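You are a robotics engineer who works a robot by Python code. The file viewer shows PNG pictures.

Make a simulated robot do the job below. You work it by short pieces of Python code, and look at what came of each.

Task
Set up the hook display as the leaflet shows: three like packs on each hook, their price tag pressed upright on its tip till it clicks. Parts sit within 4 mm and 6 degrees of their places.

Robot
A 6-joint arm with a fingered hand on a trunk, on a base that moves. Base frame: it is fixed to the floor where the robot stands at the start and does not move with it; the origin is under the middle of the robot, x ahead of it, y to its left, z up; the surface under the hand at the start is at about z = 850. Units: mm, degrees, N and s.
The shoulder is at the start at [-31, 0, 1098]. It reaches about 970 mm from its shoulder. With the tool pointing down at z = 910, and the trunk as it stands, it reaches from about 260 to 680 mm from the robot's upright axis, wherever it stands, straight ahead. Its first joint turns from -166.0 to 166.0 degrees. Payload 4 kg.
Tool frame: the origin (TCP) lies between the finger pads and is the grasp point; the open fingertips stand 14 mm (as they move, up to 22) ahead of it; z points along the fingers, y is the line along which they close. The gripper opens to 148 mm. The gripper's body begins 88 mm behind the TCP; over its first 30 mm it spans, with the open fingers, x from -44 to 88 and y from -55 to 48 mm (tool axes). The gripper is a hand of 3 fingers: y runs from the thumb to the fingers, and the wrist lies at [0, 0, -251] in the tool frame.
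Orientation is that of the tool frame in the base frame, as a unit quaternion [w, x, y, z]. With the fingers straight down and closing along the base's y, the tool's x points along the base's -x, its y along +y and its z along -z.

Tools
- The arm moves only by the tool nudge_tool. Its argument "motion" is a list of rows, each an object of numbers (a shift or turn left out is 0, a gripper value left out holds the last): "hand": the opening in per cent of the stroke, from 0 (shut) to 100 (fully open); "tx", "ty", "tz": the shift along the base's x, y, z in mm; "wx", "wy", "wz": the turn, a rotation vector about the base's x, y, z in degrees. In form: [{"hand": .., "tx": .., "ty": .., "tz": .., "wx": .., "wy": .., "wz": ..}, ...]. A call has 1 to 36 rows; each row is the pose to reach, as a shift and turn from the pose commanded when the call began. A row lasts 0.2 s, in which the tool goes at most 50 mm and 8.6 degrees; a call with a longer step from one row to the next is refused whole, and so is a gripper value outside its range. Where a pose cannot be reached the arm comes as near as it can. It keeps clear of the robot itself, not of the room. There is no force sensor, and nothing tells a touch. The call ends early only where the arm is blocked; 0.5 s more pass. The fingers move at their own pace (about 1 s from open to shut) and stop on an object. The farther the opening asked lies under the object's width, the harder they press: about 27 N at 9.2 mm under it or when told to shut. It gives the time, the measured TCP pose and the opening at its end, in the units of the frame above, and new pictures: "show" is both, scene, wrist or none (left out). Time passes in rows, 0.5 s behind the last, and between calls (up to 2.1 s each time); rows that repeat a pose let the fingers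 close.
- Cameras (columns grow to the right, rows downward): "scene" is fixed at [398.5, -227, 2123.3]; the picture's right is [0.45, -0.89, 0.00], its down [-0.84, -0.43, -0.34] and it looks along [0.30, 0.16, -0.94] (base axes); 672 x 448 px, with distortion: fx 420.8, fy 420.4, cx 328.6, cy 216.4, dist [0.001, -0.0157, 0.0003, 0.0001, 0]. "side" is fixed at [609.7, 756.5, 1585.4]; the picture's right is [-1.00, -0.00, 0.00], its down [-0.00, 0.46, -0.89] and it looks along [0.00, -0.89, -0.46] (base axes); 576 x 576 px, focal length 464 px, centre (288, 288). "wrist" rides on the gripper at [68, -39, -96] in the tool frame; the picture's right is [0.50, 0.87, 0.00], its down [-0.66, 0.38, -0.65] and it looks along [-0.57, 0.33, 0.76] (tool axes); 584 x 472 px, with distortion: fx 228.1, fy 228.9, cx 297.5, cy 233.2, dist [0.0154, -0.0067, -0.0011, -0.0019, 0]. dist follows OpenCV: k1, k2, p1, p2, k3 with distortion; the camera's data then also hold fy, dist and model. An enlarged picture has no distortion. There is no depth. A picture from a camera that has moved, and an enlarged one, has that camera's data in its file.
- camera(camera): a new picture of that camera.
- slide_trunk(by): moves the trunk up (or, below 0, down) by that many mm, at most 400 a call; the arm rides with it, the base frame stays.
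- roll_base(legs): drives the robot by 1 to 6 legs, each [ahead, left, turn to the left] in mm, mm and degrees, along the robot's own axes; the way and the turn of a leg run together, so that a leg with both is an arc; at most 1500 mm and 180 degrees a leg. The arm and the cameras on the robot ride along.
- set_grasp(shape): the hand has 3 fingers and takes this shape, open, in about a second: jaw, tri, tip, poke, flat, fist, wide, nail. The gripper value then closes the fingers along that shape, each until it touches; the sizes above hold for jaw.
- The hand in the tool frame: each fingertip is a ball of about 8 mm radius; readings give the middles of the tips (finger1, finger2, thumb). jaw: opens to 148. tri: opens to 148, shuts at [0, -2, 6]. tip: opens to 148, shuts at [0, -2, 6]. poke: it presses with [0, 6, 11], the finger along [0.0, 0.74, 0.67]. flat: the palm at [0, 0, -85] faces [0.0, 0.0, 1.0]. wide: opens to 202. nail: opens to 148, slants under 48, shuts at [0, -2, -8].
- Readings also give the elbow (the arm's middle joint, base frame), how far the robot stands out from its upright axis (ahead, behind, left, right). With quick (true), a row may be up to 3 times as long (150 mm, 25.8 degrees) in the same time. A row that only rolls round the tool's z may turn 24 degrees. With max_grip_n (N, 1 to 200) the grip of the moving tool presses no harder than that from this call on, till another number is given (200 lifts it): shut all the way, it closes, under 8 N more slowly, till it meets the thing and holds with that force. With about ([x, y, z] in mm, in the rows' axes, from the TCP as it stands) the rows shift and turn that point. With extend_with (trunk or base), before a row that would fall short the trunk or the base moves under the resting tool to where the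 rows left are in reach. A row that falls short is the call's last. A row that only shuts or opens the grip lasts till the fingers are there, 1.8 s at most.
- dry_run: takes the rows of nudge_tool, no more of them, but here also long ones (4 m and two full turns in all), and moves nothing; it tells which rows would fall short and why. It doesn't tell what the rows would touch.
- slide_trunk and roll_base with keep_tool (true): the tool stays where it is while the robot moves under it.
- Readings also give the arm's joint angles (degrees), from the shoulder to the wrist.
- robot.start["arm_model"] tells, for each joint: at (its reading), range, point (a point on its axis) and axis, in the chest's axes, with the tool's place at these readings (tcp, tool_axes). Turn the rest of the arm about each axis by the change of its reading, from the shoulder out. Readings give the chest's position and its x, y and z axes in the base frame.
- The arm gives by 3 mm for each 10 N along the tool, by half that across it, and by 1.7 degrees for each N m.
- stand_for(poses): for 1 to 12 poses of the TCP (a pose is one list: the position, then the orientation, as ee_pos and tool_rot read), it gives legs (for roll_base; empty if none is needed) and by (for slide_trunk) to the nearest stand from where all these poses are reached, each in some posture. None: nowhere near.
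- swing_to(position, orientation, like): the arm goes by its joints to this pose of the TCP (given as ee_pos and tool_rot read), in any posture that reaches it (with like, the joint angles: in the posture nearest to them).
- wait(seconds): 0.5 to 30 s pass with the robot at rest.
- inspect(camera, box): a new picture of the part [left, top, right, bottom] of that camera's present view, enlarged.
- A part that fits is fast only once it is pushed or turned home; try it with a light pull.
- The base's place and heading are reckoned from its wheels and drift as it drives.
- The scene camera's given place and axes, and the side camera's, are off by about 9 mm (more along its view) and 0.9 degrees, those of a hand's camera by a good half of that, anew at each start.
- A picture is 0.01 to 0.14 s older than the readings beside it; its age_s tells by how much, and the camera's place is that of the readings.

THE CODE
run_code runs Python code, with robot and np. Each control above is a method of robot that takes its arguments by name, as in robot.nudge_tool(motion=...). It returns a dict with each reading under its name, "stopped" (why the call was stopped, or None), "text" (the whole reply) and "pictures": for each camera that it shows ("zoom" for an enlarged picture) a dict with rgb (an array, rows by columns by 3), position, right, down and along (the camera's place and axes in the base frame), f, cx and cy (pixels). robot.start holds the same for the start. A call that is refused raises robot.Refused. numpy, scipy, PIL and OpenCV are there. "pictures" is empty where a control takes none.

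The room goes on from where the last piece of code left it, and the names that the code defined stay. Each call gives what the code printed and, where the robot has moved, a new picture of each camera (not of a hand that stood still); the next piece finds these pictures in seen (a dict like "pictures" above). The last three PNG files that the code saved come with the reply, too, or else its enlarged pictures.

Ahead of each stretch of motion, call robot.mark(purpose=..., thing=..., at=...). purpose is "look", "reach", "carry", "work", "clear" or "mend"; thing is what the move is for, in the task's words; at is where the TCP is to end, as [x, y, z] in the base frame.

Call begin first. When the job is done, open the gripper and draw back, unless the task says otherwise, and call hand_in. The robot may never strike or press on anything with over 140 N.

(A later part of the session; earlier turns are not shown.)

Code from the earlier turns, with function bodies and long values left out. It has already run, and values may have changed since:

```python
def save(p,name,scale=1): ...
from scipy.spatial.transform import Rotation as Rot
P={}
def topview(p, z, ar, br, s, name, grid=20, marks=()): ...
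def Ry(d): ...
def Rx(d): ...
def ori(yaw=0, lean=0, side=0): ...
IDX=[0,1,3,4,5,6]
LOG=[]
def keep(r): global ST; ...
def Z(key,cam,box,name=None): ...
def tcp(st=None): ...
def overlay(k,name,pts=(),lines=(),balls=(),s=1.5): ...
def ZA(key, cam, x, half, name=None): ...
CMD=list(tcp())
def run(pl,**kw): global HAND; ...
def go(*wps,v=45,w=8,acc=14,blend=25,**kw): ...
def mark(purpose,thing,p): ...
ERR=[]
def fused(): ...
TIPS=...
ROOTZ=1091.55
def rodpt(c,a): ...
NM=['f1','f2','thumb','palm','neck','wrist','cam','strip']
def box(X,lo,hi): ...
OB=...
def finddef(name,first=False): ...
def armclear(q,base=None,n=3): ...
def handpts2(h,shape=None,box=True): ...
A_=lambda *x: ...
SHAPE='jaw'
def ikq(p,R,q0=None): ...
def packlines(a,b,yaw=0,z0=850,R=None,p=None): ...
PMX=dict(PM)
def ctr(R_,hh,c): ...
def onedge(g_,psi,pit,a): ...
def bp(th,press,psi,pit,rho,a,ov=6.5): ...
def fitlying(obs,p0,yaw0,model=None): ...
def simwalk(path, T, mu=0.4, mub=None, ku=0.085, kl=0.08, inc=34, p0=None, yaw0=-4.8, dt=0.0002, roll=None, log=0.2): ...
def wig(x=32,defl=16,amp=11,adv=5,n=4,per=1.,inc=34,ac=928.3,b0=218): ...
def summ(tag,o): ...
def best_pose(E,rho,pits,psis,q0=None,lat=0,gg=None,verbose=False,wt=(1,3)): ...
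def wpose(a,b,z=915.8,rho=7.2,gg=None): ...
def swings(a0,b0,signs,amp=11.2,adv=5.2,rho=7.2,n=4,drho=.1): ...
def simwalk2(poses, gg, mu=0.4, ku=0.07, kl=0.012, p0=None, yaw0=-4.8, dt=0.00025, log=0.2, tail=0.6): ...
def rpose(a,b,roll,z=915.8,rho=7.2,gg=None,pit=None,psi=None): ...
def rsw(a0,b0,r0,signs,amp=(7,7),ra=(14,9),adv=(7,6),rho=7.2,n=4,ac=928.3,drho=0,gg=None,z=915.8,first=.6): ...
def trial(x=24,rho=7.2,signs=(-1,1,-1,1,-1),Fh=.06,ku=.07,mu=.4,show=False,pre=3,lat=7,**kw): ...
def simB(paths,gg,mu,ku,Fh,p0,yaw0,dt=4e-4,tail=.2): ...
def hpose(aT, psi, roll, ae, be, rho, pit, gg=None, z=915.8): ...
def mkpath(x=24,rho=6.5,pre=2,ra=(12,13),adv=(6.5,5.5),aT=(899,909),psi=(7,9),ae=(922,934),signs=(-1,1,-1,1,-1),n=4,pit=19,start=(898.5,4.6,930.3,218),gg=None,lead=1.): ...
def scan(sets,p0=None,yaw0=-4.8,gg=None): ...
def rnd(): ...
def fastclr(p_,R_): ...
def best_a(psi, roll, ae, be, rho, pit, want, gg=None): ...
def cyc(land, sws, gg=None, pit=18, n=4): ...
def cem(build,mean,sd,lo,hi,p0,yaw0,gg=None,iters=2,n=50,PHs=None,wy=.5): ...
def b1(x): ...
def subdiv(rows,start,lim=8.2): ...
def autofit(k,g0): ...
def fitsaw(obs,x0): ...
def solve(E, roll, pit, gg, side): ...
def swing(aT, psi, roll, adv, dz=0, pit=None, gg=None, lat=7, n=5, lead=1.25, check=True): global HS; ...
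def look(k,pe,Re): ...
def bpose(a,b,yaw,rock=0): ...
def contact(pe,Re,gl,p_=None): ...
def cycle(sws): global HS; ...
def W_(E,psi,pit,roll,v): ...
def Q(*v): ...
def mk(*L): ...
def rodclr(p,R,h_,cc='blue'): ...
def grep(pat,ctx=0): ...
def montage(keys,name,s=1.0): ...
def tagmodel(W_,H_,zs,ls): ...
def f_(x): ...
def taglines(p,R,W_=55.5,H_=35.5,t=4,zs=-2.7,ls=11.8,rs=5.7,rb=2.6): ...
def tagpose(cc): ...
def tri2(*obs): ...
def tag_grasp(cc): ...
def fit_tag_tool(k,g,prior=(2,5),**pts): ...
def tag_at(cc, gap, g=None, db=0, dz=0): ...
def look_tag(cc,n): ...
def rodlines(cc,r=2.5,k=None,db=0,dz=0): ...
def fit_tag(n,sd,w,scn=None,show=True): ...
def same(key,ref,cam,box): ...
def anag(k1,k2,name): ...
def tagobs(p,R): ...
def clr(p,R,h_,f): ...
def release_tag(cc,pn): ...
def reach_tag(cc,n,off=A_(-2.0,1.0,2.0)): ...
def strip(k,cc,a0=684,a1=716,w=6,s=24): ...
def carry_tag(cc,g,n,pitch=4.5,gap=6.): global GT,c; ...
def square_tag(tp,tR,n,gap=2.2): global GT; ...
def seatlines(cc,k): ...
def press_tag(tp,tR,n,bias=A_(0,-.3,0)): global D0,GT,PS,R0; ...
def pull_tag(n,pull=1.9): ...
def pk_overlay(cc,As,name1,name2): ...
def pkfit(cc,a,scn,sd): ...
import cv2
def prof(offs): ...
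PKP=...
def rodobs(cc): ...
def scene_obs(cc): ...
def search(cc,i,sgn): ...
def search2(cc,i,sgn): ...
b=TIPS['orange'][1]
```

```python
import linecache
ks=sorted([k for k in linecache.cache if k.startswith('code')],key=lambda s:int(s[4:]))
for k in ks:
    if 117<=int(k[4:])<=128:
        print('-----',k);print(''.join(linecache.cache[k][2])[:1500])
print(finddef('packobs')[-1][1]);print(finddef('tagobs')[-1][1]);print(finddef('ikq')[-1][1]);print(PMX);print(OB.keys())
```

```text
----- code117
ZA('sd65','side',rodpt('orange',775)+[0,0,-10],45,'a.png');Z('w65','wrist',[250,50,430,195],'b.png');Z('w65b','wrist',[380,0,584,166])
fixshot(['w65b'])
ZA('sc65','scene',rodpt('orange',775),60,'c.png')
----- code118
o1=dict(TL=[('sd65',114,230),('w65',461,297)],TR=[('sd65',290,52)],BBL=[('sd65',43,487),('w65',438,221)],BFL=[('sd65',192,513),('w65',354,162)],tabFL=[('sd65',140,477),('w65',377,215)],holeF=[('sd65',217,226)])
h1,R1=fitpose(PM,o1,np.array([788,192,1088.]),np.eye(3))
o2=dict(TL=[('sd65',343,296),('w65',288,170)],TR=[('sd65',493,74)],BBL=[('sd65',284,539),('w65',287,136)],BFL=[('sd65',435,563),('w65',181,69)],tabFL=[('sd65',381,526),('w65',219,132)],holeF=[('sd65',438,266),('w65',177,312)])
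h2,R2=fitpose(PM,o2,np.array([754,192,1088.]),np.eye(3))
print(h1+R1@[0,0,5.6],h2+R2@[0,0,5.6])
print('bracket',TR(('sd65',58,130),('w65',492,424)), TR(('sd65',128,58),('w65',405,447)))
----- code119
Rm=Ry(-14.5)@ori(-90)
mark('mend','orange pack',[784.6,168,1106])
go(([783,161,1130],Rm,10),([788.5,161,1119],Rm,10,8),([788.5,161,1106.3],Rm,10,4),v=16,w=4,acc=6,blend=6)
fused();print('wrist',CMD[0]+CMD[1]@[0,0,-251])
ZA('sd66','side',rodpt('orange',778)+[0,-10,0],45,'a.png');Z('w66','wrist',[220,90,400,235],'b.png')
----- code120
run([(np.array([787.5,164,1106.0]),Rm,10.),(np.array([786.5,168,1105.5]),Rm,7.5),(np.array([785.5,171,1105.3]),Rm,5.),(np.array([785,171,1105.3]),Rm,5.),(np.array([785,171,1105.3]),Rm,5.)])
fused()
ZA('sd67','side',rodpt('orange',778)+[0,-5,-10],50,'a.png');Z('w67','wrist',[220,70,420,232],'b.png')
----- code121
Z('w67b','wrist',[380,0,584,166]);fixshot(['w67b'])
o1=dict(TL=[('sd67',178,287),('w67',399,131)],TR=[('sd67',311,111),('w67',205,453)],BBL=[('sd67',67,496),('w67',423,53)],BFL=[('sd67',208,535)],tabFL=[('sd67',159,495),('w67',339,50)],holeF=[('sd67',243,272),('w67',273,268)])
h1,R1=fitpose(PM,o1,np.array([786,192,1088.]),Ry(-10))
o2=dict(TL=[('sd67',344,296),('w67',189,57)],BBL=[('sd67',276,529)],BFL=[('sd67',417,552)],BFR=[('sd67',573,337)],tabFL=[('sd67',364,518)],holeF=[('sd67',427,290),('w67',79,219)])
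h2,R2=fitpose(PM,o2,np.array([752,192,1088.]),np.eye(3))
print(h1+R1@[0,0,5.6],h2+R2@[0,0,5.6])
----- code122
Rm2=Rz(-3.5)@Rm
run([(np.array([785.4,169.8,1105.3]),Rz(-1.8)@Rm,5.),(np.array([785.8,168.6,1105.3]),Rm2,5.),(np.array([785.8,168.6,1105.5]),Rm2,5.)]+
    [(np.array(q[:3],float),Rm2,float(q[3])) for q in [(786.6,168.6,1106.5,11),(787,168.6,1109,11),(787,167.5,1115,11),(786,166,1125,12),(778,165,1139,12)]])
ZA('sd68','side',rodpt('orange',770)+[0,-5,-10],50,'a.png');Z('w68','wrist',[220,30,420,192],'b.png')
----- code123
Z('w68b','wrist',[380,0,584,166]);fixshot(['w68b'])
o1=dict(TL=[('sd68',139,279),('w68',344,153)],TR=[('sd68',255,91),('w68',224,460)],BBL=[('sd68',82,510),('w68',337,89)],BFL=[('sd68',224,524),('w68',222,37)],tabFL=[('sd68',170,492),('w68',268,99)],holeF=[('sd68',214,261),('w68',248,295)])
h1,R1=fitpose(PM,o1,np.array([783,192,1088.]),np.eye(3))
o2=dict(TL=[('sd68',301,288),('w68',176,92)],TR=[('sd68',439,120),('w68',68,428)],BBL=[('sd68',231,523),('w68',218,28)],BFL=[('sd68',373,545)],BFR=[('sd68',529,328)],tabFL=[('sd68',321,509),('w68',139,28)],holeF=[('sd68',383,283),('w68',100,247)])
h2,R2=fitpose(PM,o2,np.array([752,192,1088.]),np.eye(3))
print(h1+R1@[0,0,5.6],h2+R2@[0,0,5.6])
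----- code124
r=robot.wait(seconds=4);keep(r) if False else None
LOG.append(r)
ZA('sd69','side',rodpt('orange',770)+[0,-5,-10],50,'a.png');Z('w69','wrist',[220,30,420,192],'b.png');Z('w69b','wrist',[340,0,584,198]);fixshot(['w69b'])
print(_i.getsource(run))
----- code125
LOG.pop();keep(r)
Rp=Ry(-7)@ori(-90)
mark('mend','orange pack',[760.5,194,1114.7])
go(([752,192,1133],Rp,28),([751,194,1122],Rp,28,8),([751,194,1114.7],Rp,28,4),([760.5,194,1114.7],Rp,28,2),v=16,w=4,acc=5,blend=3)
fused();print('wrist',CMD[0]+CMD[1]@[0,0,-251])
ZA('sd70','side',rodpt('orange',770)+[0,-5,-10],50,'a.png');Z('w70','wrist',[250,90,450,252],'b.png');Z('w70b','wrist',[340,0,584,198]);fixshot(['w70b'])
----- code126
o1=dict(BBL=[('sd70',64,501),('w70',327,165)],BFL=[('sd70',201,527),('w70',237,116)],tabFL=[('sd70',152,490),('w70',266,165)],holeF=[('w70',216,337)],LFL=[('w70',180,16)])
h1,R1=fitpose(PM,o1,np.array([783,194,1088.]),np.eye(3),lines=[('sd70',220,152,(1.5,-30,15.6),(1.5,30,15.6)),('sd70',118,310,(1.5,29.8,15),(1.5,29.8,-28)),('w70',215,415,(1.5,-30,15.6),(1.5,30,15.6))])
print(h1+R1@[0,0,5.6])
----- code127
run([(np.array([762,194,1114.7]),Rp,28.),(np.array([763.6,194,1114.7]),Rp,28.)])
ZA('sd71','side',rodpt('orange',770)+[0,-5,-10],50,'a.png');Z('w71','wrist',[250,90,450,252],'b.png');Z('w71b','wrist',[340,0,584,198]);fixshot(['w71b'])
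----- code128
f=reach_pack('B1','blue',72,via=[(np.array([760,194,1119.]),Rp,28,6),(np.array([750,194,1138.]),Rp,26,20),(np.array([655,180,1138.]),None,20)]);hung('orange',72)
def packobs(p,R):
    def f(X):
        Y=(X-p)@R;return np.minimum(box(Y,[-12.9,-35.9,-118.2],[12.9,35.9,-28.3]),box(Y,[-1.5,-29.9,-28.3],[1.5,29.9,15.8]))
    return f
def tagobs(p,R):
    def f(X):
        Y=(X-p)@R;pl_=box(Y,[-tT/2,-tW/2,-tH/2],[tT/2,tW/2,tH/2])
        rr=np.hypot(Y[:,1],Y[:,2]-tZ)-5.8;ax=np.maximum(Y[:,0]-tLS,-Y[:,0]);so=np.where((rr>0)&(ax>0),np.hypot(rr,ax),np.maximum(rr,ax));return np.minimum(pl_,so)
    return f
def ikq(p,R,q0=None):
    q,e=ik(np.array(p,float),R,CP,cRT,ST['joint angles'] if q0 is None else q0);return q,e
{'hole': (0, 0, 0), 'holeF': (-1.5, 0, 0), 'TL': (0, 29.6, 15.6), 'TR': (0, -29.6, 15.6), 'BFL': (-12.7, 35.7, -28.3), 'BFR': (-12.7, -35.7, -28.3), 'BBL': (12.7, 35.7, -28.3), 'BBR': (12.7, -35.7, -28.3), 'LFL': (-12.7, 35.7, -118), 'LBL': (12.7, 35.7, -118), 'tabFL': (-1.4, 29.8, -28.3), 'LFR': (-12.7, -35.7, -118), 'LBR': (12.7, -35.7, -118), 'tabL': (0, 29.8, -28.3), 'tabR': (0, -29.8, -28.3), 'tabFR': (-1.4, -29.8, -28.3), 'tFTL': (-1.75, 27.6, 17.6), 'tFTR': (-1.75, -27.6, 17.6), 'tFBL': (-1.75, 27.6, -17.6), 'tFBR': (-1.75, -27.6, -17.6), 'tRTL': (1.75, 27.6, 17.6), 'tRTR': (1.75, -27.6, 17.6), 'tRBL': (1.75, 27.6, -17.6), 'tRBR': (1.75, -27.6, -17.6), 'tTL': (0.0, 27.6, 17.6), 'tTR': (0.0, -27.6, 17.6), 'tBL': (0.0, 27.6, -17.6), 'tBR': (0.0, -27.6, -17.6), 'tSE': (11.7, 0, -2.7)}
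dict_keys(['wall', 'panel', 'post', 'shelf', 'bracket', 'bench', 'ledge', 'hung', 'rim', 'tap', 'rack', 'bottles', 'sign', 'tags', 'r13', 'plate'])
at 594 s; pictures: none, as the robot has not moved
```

```python
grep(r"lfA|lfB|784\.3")
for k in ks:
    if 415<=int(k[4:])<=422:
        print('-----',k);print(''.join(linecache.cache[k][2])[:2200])
save(P['lfA'],'a.png');save(P['lfB'],'b.png')
```

```text
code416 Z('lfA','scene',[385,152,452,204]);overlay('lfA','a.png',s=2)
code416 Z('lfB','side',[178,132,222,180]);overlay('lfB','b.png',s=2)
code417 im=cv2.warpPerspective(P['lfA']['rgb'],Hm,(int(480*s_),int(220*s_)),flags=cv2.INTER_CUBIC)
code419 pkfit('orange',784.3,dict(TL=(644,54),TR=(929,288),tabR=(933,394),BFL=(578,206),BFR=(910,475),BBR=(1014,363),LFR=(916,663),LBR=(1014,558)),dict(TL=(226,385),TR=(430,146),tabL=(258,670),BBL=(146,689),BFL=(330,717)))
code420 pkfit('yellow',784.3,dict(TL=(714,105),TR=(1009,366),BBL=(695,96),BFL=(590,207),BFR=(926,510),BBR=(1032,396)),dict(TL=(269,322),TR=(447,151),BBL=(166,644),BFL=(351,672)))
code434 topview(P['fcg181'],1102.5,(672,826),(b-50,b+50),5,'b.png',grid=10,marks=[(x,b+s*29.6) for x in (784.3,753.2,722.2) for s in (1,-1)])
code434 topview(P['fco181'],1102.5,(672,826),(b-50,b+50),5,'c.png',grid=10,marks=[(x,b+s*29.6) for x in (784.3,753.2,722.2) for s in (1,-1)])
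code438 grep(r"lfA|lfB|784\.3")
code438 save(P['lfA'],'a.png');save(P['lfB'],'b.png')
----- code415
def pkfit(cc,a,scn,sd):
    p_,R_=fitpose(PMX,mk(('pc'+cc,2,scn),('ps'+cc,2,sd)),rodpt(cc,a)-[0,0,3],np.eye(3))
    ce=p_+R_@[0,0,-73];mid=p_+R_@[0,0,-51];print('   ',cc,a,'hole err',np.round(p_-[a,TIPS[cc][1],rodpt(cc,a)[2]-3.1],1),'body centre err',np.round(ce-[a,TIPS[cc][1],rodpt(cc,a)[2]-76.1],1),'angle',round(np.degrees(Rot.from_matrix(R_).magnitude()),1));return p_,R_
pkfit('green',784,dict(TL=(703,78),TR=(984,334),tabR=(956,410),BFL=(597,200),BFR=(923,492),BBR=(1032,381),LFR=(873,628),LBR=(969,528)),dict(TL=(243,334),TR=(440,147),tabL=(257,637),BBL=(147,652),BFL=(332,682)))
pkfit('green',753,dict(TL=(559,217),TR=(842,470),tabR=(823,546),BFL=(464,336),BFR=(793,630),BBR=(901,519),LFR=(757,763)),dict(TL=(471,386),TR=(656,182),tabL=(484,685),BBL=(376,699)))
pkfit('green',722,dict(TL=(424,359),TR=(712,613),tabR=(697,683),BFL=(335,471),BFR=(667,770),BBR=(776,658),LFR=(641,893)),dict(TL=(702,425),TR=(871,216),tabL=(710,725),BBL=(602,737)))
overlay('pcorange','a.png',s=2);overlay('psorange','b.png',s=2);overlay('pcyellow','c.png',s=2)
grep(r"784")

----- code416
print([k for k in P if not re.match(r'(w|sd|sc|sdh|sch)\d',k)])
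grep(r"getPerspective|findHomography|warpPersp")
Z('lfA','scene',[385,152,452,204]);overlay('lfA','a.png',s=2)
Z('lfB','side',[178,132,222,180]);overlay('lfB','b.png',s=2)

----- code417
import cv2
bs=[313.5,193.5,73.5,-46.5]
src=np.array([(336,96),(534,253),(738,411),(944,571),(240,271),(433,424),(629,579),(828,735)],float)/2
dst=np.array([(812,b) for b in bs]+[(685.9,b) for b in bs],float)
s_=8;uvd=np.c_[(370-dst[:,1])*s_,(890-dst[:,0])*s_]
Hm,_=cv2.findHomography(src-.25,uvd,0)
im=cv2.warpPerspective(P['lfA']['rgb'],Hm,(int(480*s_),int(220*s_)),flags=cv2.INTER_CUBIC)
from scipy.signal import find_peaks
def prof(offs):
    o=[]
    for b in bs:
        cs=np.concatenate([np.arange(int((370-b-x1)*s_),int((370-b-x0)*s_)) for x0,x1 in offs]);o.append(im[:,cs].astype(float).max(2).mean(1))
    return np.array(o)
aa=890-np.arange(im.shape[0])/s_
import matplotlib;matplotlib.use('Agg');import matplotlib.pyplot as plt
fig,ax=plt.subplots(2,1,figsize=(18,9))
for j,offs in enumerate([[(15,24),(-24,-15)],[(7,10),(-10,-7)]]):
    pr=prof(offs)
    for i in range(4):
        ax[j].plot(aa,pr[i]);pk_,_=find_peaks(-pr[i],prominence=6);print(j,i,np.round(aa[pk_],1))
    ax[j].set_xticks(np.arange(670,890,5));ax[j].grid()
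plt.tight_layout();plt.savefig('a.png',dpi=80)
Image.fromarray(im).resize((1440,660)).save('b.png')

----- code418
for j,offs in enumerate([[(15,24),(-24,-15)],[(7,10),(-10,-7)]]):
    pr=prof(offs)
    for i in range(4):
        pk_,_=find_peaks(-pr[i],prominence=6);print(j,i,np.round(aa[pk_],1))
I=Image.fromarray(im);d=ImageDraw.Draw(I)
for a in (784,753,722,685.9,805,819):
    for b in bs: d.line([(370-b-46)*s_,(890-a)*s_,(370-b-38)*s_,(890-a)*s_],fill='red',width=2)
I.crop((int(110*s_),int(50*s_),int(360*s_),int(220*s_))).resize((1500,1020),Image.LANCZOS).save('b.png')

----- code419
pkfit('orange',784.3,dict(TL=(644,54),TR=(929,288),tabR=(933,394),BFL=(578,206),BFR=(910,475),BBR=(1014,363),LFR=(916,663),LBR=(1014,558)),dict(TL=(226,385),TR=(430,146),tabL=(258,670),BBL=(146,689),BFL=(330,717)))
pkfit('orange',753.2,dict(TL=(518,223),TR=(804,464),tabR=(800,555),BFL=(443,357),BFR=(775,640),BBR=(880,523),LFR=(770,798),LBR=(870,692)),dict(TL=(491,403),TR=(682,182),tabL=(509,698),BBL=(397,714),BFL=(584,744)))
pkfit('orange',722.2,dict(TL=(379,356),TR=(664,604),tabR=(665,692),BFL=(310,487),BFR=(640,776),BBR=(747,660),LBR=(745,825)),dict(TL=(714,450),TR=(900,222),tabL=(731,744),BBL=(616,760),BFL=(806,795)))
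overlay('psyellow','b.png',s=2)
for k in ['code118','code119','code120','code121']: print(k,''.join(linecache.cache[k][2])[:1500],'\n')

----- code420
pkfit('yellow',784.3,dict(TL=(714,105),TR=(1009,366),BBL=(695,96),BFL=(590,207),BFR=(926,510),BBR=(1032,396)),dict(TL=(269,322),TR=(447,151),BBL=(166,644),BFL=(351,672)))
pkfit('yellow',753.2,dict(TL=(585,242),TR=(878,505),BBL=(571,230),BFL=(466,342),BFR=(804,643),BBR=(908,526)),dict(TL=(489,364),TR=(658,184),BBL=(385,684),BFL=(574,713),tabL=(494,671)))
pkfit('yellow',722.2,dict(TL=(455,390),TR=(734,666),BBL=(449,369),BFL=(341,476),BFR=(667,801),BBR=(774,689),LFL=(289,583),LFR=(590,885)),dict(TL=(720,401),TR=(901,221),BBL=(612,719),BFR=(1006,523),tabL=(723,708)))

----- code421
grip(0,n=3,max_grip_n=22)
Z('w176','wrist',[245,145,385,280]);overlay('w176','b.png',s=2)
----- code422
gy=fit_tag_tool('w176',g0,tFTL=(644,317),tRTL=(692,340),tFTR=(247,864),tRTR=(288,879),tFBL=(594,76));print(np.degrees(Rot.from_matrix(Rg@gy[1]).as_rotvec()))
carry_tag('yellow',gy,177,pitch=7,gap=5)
at 594 s; pictures: a.png, b.png
```

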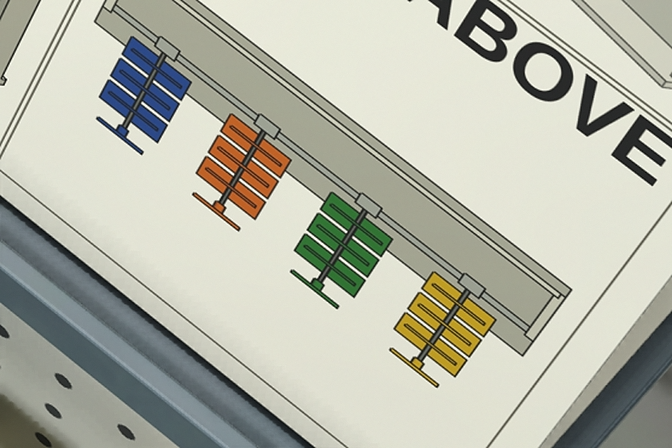

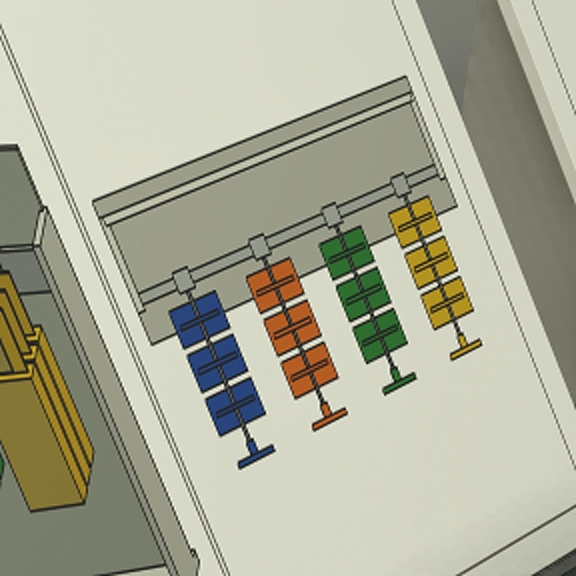

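```python
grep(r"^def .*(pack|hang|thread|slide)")
for n in ['reach_pack','hang_pack','slide_pack','hang','slide_on','release_pack']:
    d=finddef(n)
    if d: print(d[-1][0],d[-1][1],'\n')
```

```text
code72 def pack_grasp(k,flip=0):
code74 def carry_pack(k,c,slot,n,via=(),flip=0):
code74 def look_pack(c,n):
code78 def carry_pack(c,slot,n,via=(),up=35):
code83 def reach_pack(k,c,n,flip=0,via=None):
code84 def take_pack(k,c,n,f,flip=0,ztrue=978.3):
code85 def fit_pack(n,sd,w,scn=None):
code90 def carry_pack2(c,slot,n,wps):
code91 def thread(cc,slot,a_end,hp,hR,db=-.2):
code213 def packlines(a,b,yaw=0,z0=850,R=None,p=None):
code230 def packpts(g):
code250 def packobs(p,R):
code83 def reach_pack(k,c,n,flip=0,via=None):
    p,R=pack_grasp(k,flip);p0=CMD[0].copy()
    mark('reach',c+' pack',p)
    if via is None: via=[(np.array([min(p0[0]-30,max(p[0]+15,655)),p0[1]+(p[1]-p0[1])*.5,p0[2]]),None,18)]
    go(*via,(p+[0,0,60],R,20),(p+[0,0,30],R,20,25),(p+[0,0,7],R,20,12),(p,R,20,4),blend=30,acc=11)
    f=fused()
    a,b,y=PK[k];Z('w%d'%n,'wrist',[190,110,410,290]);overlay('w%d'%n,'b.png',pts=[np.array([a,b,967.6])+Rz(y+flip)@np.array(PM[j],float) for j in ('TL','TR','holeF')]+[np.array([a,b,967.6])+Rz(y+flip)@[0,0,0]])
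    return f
at 594 s; pictures: none, as the robot has not moved
```

```python
for n in ['pack_grasp','take_pack','carry_pack2','thread']:
    d=finddef(n)
    if d: print(d[-1][0],d[-1][1],'\n')
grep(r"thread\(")
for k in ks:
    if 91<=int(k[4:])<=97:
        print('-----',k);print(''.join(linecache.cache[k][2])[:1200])
```

```text
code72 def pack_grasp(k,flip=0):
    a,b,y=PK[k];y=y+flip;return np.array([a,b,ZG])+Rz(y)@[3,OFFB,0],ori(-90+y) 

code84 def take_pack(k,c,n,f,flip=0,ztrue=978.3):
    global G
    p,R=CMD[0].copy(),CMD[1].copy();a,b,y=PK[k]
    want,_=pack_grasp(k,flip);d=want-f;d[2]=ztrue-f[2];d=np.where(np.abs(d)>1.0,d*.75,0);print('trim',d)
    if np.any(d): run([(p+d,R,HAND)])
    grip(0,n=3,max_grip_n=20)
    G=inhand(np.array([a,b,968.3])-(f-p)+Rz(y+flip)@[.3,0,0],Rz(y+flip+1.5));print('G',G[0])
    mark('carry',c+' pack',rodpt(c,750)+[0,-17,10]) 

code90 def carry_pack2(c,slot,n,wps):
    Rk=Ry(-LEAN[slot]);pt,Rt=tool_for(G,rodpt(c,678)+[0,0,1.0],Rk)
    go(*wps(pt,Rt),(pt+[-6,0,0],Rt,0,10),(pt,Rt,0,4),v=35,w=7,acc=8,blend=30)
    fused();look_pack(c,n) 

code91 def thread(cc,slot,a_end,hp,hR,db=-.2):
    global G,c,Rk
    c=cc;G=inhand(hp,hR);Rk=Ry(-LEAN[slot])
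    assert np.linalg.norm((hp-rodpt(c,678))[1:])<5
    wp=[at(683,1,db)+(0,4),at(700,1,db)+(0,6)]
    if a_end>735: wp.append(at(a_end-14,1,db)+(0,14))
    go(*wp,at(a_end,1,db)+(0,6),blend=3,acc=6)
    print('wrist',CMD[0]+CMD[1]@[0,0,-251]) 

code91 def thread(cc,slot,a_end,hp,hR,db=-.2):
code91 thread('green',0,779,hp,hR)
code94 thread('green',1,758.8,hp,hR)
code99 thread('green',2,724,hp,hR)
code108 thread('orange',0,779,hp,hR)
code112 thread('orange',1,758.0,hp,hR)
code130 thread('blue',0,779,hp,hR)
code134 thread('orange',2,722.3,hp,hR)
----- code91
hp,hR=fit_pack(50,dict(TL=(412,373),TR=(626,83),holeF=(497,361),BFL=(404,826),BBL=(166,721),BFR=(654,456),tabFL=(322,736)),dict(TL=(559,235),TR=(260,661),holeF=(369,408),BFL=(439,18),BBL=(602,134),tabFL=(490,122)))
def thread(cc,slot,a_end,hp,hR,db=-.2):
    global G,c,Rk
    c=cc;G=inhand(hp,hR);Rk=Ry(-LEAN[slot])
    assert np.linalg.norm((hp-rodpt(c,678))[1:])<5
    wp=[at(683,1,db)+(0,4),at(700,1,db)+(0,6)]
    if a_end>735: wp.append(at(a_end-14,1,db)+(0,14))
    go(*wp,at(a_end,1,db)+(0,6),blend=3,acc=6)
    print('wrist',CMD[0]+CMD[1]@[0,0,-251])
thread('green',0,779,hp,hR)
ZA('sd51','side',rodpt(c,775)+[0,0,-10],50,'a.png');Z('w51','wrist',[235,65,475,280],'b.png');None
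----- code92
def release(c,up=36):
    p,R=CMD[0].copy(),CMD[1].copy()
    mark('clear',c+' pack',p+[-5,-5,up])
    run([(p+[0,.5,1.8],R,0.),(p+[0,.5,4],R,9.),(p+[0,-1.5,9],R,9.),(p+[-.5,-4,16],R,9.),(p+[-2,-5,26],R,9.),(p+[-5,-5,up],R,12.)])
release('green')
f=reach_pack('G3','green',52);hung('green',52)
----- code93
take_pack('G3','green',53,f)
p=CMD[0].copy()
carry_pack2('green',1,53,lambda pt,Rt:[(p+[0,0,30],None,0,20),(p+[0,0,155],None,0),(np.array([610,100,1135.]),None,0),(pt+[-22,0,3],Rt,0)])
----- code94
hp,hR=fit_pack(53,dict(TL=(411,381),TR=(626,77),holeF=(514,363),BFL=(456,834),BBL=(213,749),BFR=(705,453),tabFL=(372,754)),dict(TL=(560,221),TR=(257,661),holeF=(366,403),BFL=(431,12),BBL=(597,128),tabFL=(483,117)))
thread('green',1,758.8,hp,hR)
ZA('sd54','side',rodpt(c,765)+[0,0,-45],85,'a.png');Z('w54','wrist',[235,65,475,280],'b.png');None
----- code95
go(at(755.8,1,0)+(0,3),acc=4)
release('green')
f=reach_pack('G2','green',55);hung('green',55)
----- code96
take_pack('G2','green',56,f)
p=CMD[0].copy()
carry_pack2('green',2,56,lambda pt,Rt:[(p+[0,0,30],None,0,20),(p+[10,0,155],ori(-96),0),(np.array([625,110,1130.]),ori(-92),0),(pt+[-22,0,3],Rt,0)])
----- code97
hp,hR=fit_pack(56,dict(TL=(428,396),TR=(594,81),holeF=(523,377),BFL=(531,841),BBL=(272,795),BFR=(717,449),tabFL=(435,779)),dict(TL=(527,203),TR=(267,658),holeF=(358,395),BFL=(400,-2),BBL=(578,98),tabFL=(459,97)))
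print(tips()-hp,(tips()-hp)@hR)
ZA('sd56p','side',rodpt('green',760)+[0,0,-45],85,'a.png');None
at 594 s; pictures: none, as the robot has not moved
```

```python
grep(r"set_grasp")
for r in LOG:
    ft=r.get('fingertips')
    if ft is not None and ft[0][2]>12: print(r['clock'],r['finger_gap'],ft)
print(SHAPE,ROOTZ,TIPS)
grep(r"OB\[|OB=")
print(finddef('rodpt')[-1][1]);print(finddef('keep')[-1][1]);print(finddef('torows')[-1][1]);print(finddef('fixshot')[-1][1])
```

```text
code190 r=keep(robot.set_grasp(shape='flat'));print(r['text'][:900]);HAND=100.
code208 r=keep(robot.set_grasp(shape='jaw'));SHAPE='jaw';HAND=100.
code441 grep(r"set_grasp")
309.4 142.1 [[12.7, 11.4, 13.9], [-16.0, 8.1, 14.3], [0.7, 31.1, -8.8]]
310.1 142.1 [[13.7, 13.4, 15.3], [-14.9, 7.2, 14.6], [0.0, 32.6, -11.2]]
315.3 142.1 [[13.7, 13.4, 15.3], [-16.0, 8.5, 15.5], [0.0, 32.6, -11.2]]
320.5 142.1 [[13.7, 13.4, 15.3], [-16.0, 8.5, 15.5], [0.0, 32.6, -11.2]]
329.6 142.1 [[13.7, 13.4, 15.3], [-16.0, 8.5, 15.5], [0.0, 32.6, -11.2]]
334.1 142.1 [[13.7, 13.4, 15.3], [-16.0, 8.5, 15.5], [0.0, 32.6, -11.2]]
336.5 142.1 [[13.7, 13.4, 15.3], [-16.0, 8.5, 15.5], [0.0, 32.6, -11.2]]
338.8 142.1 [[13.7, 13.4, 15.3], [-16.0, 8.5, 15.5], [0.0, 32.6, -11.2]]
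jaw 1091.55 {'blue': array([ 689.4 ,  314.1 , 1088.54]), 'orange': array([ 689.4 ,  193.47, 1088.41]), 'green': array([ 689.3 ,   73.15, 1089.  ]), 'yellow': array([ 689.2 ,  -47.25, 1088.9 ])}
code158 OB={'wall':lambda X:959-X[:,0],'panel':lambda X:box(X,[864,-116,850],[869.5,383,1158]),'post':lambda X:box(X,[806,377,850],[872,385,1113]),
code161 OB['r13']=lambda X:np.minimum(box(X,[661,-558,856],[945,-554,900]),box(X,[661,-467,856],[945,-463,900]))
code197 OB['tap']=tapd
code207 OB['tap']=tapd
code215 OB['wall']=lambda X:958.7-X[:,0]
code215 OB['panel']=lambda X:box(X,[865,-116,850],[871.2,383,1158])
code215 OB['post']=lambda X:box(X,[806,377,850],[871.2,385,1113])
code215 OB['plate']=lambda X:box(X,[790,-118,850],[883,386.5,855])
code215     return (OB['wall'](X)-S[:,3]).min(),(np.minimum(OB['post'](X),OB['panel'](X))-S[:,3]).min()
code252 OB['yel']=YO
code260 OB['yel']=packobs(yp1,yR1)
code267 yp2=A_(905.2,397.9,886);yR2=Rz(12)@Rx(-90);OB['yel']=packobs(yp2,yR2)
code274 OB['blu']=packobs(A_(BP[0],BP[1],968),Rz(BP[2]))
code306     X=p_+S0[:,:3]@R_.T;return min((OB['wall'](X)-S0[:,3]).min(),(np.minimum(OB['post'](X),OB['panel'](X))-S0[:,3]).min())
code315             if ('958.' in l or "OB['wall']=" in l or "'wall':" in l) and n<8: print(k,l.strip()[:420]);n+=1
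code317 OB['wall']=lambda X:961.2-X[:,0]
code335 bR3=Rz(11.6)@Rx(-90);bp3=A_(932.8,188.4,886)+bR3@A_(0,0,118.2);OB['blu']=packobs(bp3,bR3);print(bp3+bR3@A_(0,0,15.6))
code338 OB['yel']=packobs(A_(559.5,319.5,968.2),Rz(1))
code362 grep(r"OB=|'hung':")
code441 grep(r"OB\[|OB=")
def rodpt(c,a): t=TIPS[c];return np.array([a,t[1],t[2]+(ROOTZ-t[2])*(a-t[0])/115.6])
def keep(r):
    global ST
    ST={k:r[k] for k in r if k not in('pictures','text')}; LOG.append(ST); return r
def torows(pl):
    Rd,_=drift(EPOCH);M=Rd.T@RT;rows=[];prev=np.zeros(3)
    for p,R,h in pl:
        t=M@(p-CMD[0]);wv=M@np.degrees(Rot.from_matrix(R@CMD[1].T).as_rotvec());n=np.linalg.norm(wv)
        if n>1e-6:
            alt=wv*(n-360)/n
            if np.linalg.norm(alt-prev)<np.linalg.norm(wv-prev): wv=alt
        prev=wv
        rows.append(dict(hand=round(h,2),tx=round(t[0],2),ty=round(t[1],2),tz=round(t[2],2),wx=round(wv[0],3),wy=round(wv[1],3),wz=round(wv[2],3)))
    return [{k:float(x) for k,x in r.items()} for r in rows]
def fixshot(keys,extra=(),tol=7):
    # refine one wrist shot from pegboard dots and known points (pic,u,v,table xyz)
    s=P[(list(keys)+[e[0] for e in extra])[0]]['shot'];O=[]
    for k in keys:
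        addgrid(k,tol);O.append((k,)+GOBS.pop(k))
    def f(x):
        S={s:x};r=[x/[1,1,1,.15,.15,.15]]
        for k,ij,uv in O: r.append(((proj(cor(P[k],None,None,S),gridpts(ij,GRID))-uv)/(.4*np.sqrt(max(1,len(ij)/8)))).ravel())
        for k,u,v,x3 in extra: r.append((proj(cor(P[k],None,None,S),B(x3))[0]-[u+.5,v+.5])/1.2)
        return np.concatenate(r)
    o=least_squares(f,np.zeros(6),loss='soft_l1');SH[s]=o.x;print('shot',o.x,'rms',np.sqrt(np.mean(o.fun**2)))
at 594 s; pictures: none, as the robot has not moved
```

```python
mark('mend','green packs, trim along the hook',[725,73,1107])
r=keep(robot.set_grasp(shape='flat'));SHAPE='flat';HAND=100.
print(r['text'][:700]);print(tcp(),CMD[0])
Z('w182','wrist',[170,110,430,320],'a.png')
ZA('sd182','side',tcp()[0]+[10,0,10],70,'b.png');None
```

```text
clock: 594.6
ee_pos: [648.0, -216.3, 1135.0]
tool_rot: [0.072, 0.794, 0.6, 0.067]
finger_gap: 142.0
shape: flat
fingertips: [[13.7, 12.7, 15.2], [-16.0, 9.1, 14.9], [0.1, 31.4, -8.7]]
joint angles: [20.6, 19.4, 0.0, 73.6, 8.2, 68.6, -20.8]
elbow: [316.2, -8.9, 1413.4]
trunk travel left (down, up): [-250.0, 67.0]
robot x, y, heading: [162.9, 84.9, -13.9]
stands out: [584.0, 293.0, 341.0, 260.0]
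chest position: [105.6, 102.4, 1103.7]
chest axes: [[0.9582, -0.2412, -0.1541], [0.2441, 0.9698, 0.0], [0.1494, -0.0376, 0.9881]]
(array([ 678.52,  -44.52, 1135.  ]), array([[ 0.02,  0.98,  0.2 ],
       [ 1.  , -0.02,  0.02],
       [ 0.02,  0.19, -0.98]])) [ 675.62  -44.39 1140.01]
at 595 s; pictures: scene, wrist, side, a.png, b.png
```

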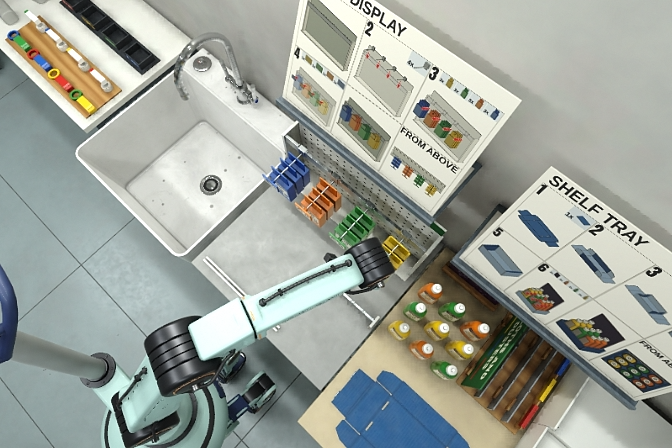

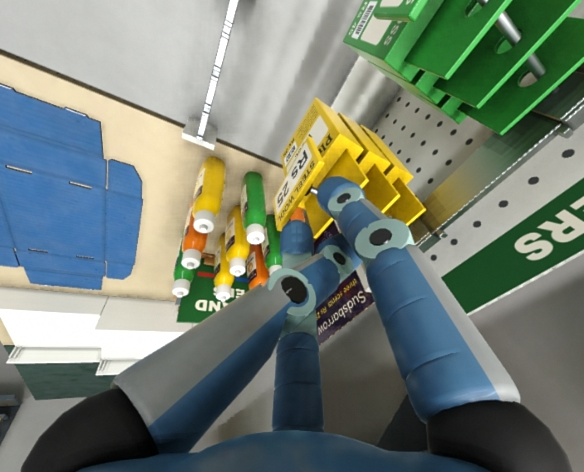

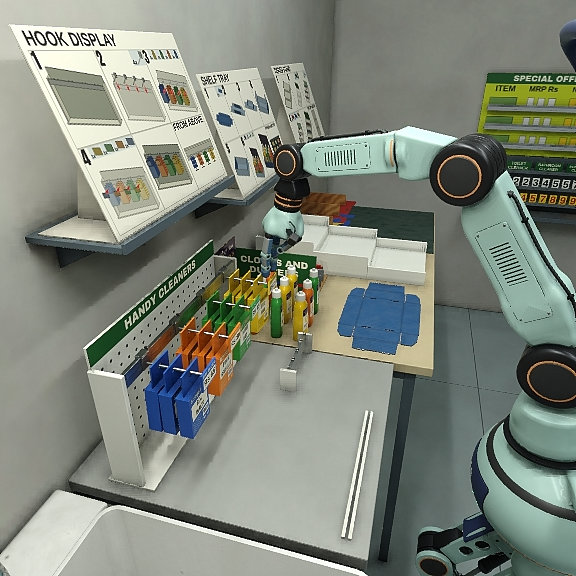

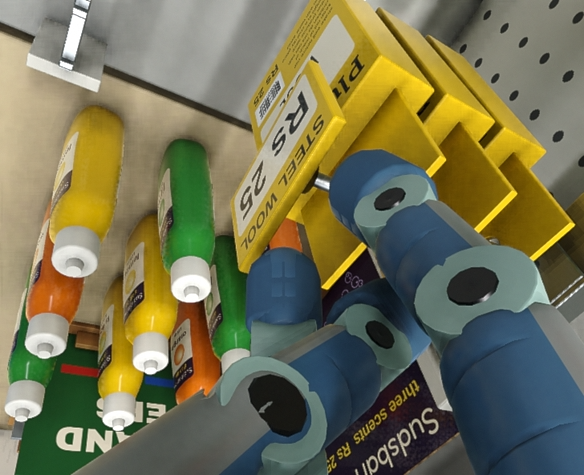

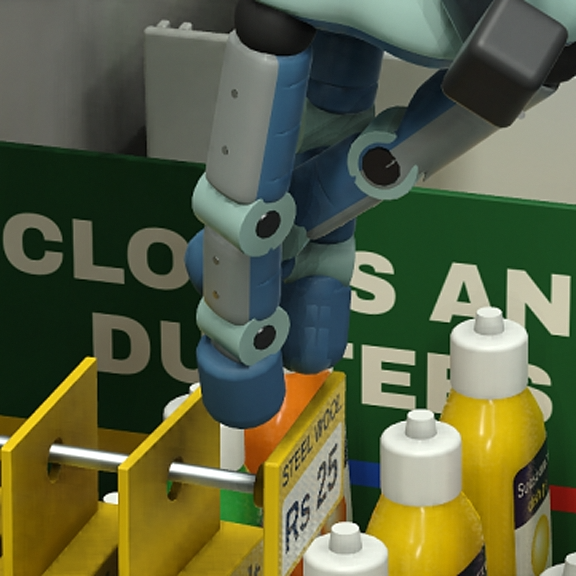

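```python
F1,F2=A_(13.7,13.4,15.3),A_(-16,8.5,15.5);FM=(F1+F2)/2
def forkR(le,f1=None,f2=None):
    f1=F1 if f1 is None else f1;f2=F2 if f2 is None else f2
    from scipy.optimize import brentq
    y=brentq(lambda y:(ori(y,le)@(f1-f2))[0],-120,-60);return ori(y,le)
OFS=A_(2.7,-1.2,-2.5)
def fork(a,b,z,le):
    R=forkR(le);return A_(a,b,z)-R@FM-OFS,R
def forkpts():
    S=handpts2(100,'flat');S=S.copy()
    for i,(Fi,an) in enumerate(((F1,30),(F2,150))):
        m=np.where(S[:,4]==i)[0];d=Fi-S[m[-1],:3];S[m,:3]+=np.outer(np.clip((S[m,2]+88)/103,0,1),d)
    return S
def fclear(cc,a,b,z,le,n=4):
    p,R=fork(a,b,z,le);p=p+OFS;S=forkpts();X=p+S[:,:3]@R.T;O_=scene_obs(cc);bb=TIPS[cc][1]
    O_['brk']=lambda X:np.minimum(box(X,[805,bb-12,1072],[820,bb+12,1113]),box(X,[809,-116,1075],[816,383,1108]));O_['panel']=OB['panel']
    o=[]
    for k,f in O_.items():
        d=f(X)-S[:,3];i=d.argmin();o.append((round(float(d[i]),1),k,NM[int(S[i,4])],round(X[i,2])))
    qq,e=ikq(p,R,Q(7,28,60,2,80,-6))[:2]
    print(cc,a,z,le,np.round(p,1),sorted(o)[:n],armclear(qq,n=1),np.round(qq[IDX]),round(e,1))
fclear('green',738,72.5,1095,6);fclear('green',731,72.5,1095,6)
fclear('green',767.5,72.5,1096,8);fclear('green',767.5,72.5,1117,8);fclear('green',761.5,72.5,1096,8)
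fclear('green',797,72,1100,14);fclear('green',797,72,1117,14);fclear('green',793,72,1100,14)
fclear('orange',737,192.5,1095,5);fclear('orange',743,192.5,1095,5)
print(np.degrees(Rot.from_matrix(forkR(6)@ori(-90,6).T).as_rotvec()))
print(np.array(ERR[-12:]).round(1))
```

```text
green 738 1095 6 [ 725.5   71.9 1109.2] [(3.4, 'p2', 'f1', 1104), (4.3, 'rod', 'f1', 1095), (5.5, 'p1', 'f2', 1104), (25.4, 'p0', 'thumb', 1124)] [(46.5, 'shelf', 'wrist')] [  6.  27.  64.   2.  74. -15.] 0.0
green 731 1095 6 [ 718.5   71.9 1109.2] [(-3.5, 'p2', 'f1', 1104), (4.3, 'rod', 'f1', 1095), (12.1, 'p1', 'thumb', 1124), (26.2, 'tag', 'f1', 1095)] [(53.5, 'shelf', 'wrist')] [  6.  26.  66.   2.  74. -15.] 0.0
green 767.5 1096 8 [ 754.5   71.9 1109.7] [(2.1, 'p1', 'f1', 1105), (4.4, 'rod', 'f1', 1096), (7.8, 'p0', 'f2', 1105), (15.2, 'brk', 'thumb', 1125)] [(26.5, 'shelf', 'wrist')] [  6.  31.  56.   2.  76. -15.] 0.0
green 767.5 1117 8 [ 754.5   71.9 1130.7] [(9.4, 'p1', 'f1', 1117), (12.2, 'p0', 'f1', 1117), (19.1, 'rod', 'f1', 1117), (29.3, 'brk', 'f1', 1117)] [(26.5, 'shelf', 'wrist')] [  6.  32.  53.   2.  79. -15.] 0.0
green 761.5 1096 8 [ 748.5   71.9 1109.7] [(-3.8, 'p1', 'f1', 1105), (4.4, 'rod', 'f1', 1096), (13.1, 'p0', 'thumb', 1125), (20.5, 'brk', 'thumb', 1125)] [(32.4, 'shelf', 'wrist')] [  6.  30.  59.   2.  75. -15.] 0.0
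green 797 1100 14 [ 782.6   71.4 1112.3] [(-0.3, 'brk', 'f1', 1100), (0.1, 'p0', 'f1', 1109), (5.4, 'rod', 'f1', 1100), (30.6, 'p1', 'f1', 1114)] [(24.0, 'shelf', 'wrist')] [  6.  32.  56.   2.  70. -15.] 0.0
green 797 1117 14 [ 782.6   71.4 1129.3] [(0.7, 'brk', 'f1', 1117), (7.3, 'p0', 'f1', 1117), (18.2, 'rod', 'f1', 1117), (35.0, 'p1', 'f1', 1117)] [(24.0, 'shelf', 'wrist')] [  6.  32.  53.   2.  72. -15.] 0.0
green 793 1100 14 [ 778.6   71.4 1112.3] [(-3.8, 'p0', 'f1', 1105), (3.6, 'brk', 'f1', 1100), (5.5, 'rod', 'f1', 1100), (26.7, 'p1', 'f1', 1114)] [(27.9, 'shelf', 'wrist')] [  6.  31.  57.   2.  69. -15.] 0.0
orange 737 1095 5 [ 724.7  191.9 1109.4] [(2.7, 'p1', 'f2', 1104), (4.1, 'rod', 'f1', 1095), (6.4, 'p2', 'f1', 1104), (24.7, 'p0', 'thumb', 1123)] [(42.4, 'shelf', 'wrist')] [-6. 28. 62. -2. 76. -2.] 0.0
orange 743 1095 5 [ 730.7  191.9 1109.4] [(-3.1, 'p1', 'f2', 1104), (4.0, 'rod', 'f1', 1095), (12.4, 'p2', 'f1', 1104), (20.0, 'p0', 'thumb', 1123)] [(36.5, 'shelf', 'wrist')] [-6. 29. 60. -2. 77. -3.] 0.0
[-0.98  0.    9.28]
[[-2.4 -0.7 -1.7 -2.3 -2.4 -0.7]
 [ 3.2 -1.2 -1.2  4.6 -1.   0.3]
 [ 3.7 -1.7 -1.   4.7 -1.4  0.1]
 [ 2.2 -2.  -2.4  2.7 -3.2 -2.5]
 [ 1.1 -2.1 -1.2  2.4 -2.2 -1.7]
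 [-1.7 -1.  -1.1 -1.4 -2.2  0.2]
 [ 3.9 -1.9 -2.2  4.2 -3.  -0.2]
 [ 1.1 -0.5 -2.6  2.7 -2.1 -1.4]
 [ 2.   0.5 -0.5  3.4 -1.4  0.1]
 [ 3.3 -0.2 -0.7  2.9 -1.3 -0.8]
 [-1.8 -1.9 -0.4 -1.3 -2.7 -1.2]
 [ 5.3 -1.7 -0.2  5.8 -1.5 -0.8]]
at 595 s; pictures: none, as the robot has not moved
```

```python
def ftips():
    p,R=tcp();return np.array([p+R@A_(*t) for t in ST['fingertips'][:2]])
pf,Rf=fork(739,72.5,1095,6)
mark('mend','front green pack, 3 mm too deep',pf+OFS+[-8,0,0])
go((pf+[-3,-18,33],Rf,100.),(pf+[0,0,22],Rf,100.,14),(pf,Rf,100.,7),v=36,w=6,acc=8,blend=14)
fused();print(ftips())
Z('w183','wrist',[250,110,430,255]);overlay('w183','a.png',lines=sum([packlines(0,0,p=p_,R=Rx(ro)@Ry(-1.2)) for p_,ro in PKP['green']],[]),balls=[(t,8) for t in ftips()],s=1.8)
ZA('sd183','side',A_(745,73,1092),50);overlay('sd183','b.png',lines=sum([packlines(0,0,p=p_,R=Rx(ro)@Ry(-1.2))[3:] for p_,ro in PKP['green']],[]),balls=[(t,8) for t in ftips()],s=1.8)
```

```text
t 597.2 rows 11 tcp [ 726.27   70.77 1108.5 ] err [ 2.51 -2.29 -3.17] [0.09 0.47 0.18] gap 0.1 tips [[13.0, 11.8, 15.1], [-14.4, 7.9, 15.0], [-0.9, 33.4, -10.7]] q [  6.  28.   0.  63.   2.  75. -16.]
read-CMD [ 2.51 -2.29 -3.17] cam-CMD [ 2.89 -2.13 -2.03]
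[[ 737.17   85.56 1094.41]
 [ 737.84   57.89 1094.53]]
at 597 s; pictures: scene, wrist, side, a.png, b.png
```

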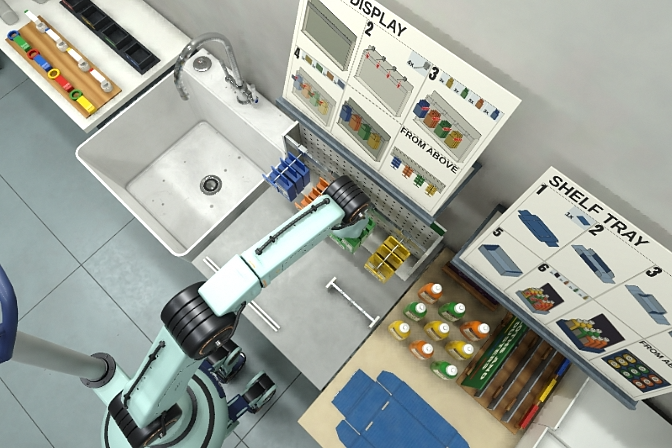

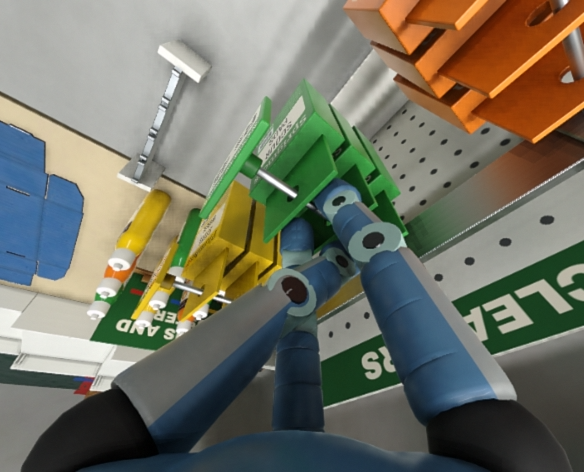

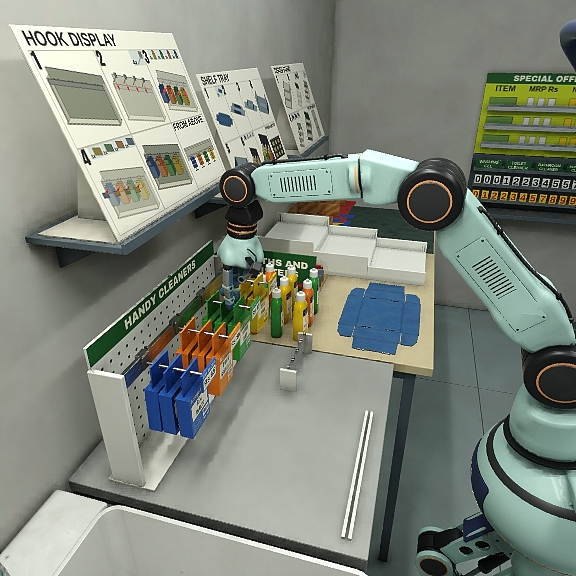

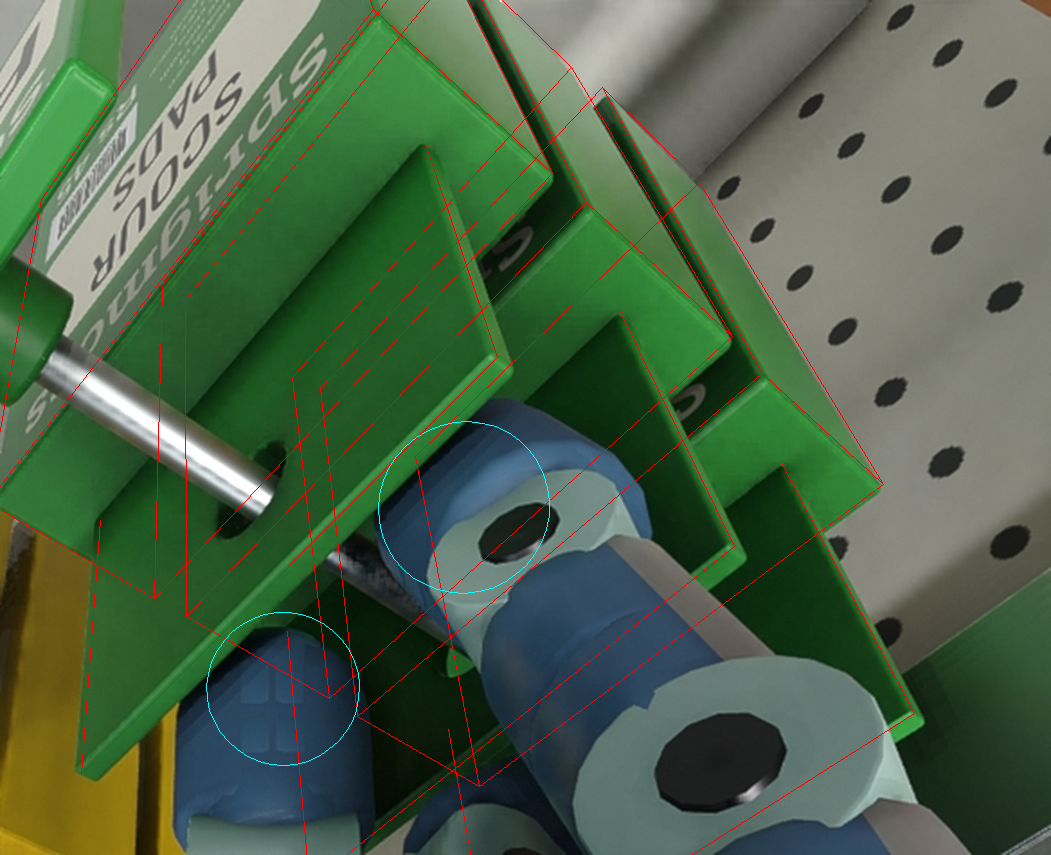

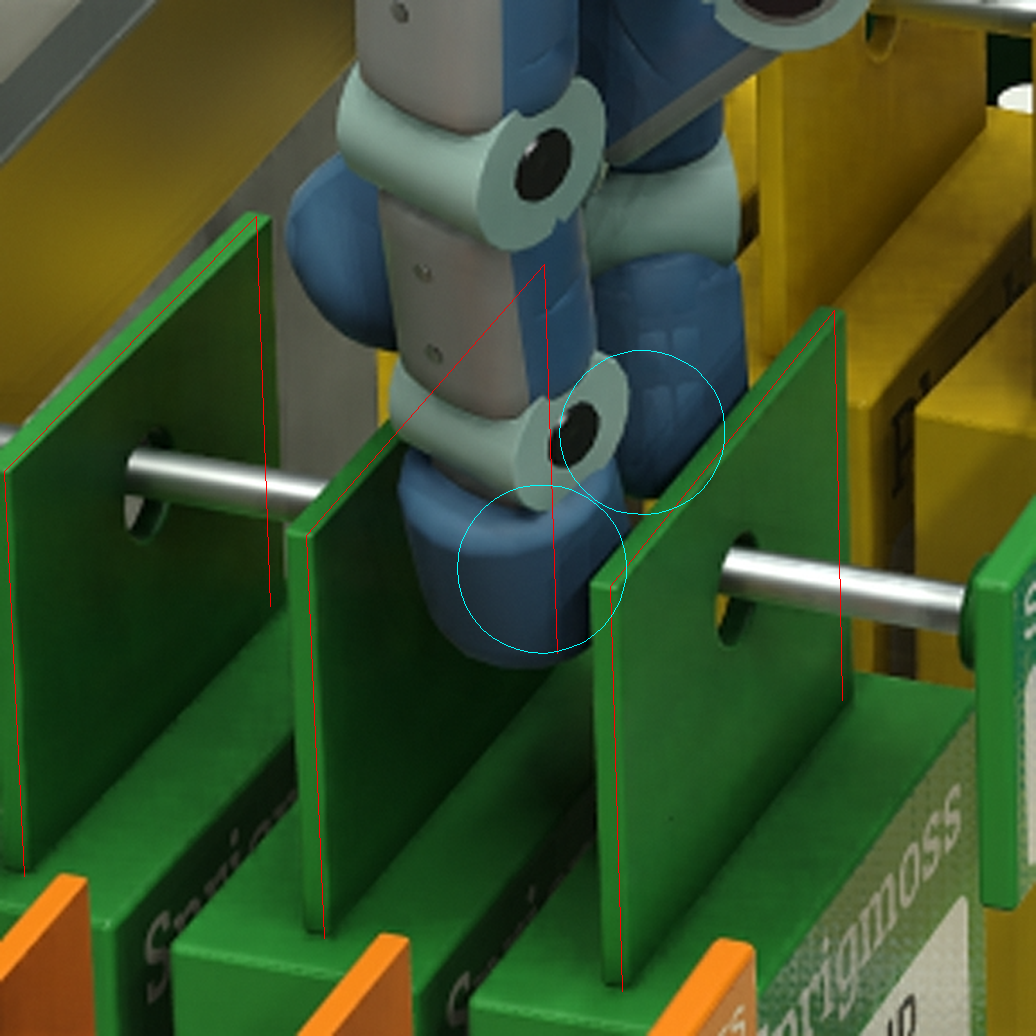

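```python
def roishift(k0,k1,x,y,w=16,h_=14,s=1.8,rng=40):
    g0,g1=[cv2.GaussianBlur(P[k]['rgb'].astype(np.float32),(0,0),.8) for k in (k0,k1)];x,y=int(x/s),int(y/s)
    t=g0[y-h_:y+h_,x-w:x+w];x0=max(0,x-w-rng);im=g1[y-h_:y+h_,x0:x+w+rng];r=cv2.matchTemplate(im,t,cv2.TM_SQDIFF)[0];i=int(r.argmin())
    d=0 if i in(0,len(r)-1) else .5*(r[i-1]-r[i+1])/(r[i-1]-2*r[i]+r[i+1]);return round(-(x0+i+d-(x-w))/5.8,2)
p=CMD[0].copy();R=CMD[1].copy()
run([(p+[d,.4,0],R,100.) for d in (-1.8,-3.4,-4.8,-5.8)]);print(ftips())
ZA('sd184','side',A_(745,73,1092),50);anag('sd183','sd184','a.png')
print([roishift('sd183','sd184',*xy) for xy in ((612,720),(614,930),(838,400),(845,660),(312,700),(314,880))])
```

```text
t 598.4 rows 4 tcp [ 720.13   73.3  1110.3 ] err [ 2.17 -0.16 -1.37] [0.12 0.31 0.18] gap 0.1 tips [[13.0, 11.8, 15.1], [-14.4, 7.9, 15.0], [-0.9, 33.4, -10.7]] q [  6.  26.   0.  65.   2.  74. -16.]
[[ 731.07   88.1  1096.25]
 [ 731.74   60.44 1096.35]]
[np.float32(-3.45), np.float32(-3.31), np.float32(-1.95), np.float32(2.97), np.float32(0.02), np.float32(-0.05)]
at 598 s; pictures: scene, wrist, side, a.png
```

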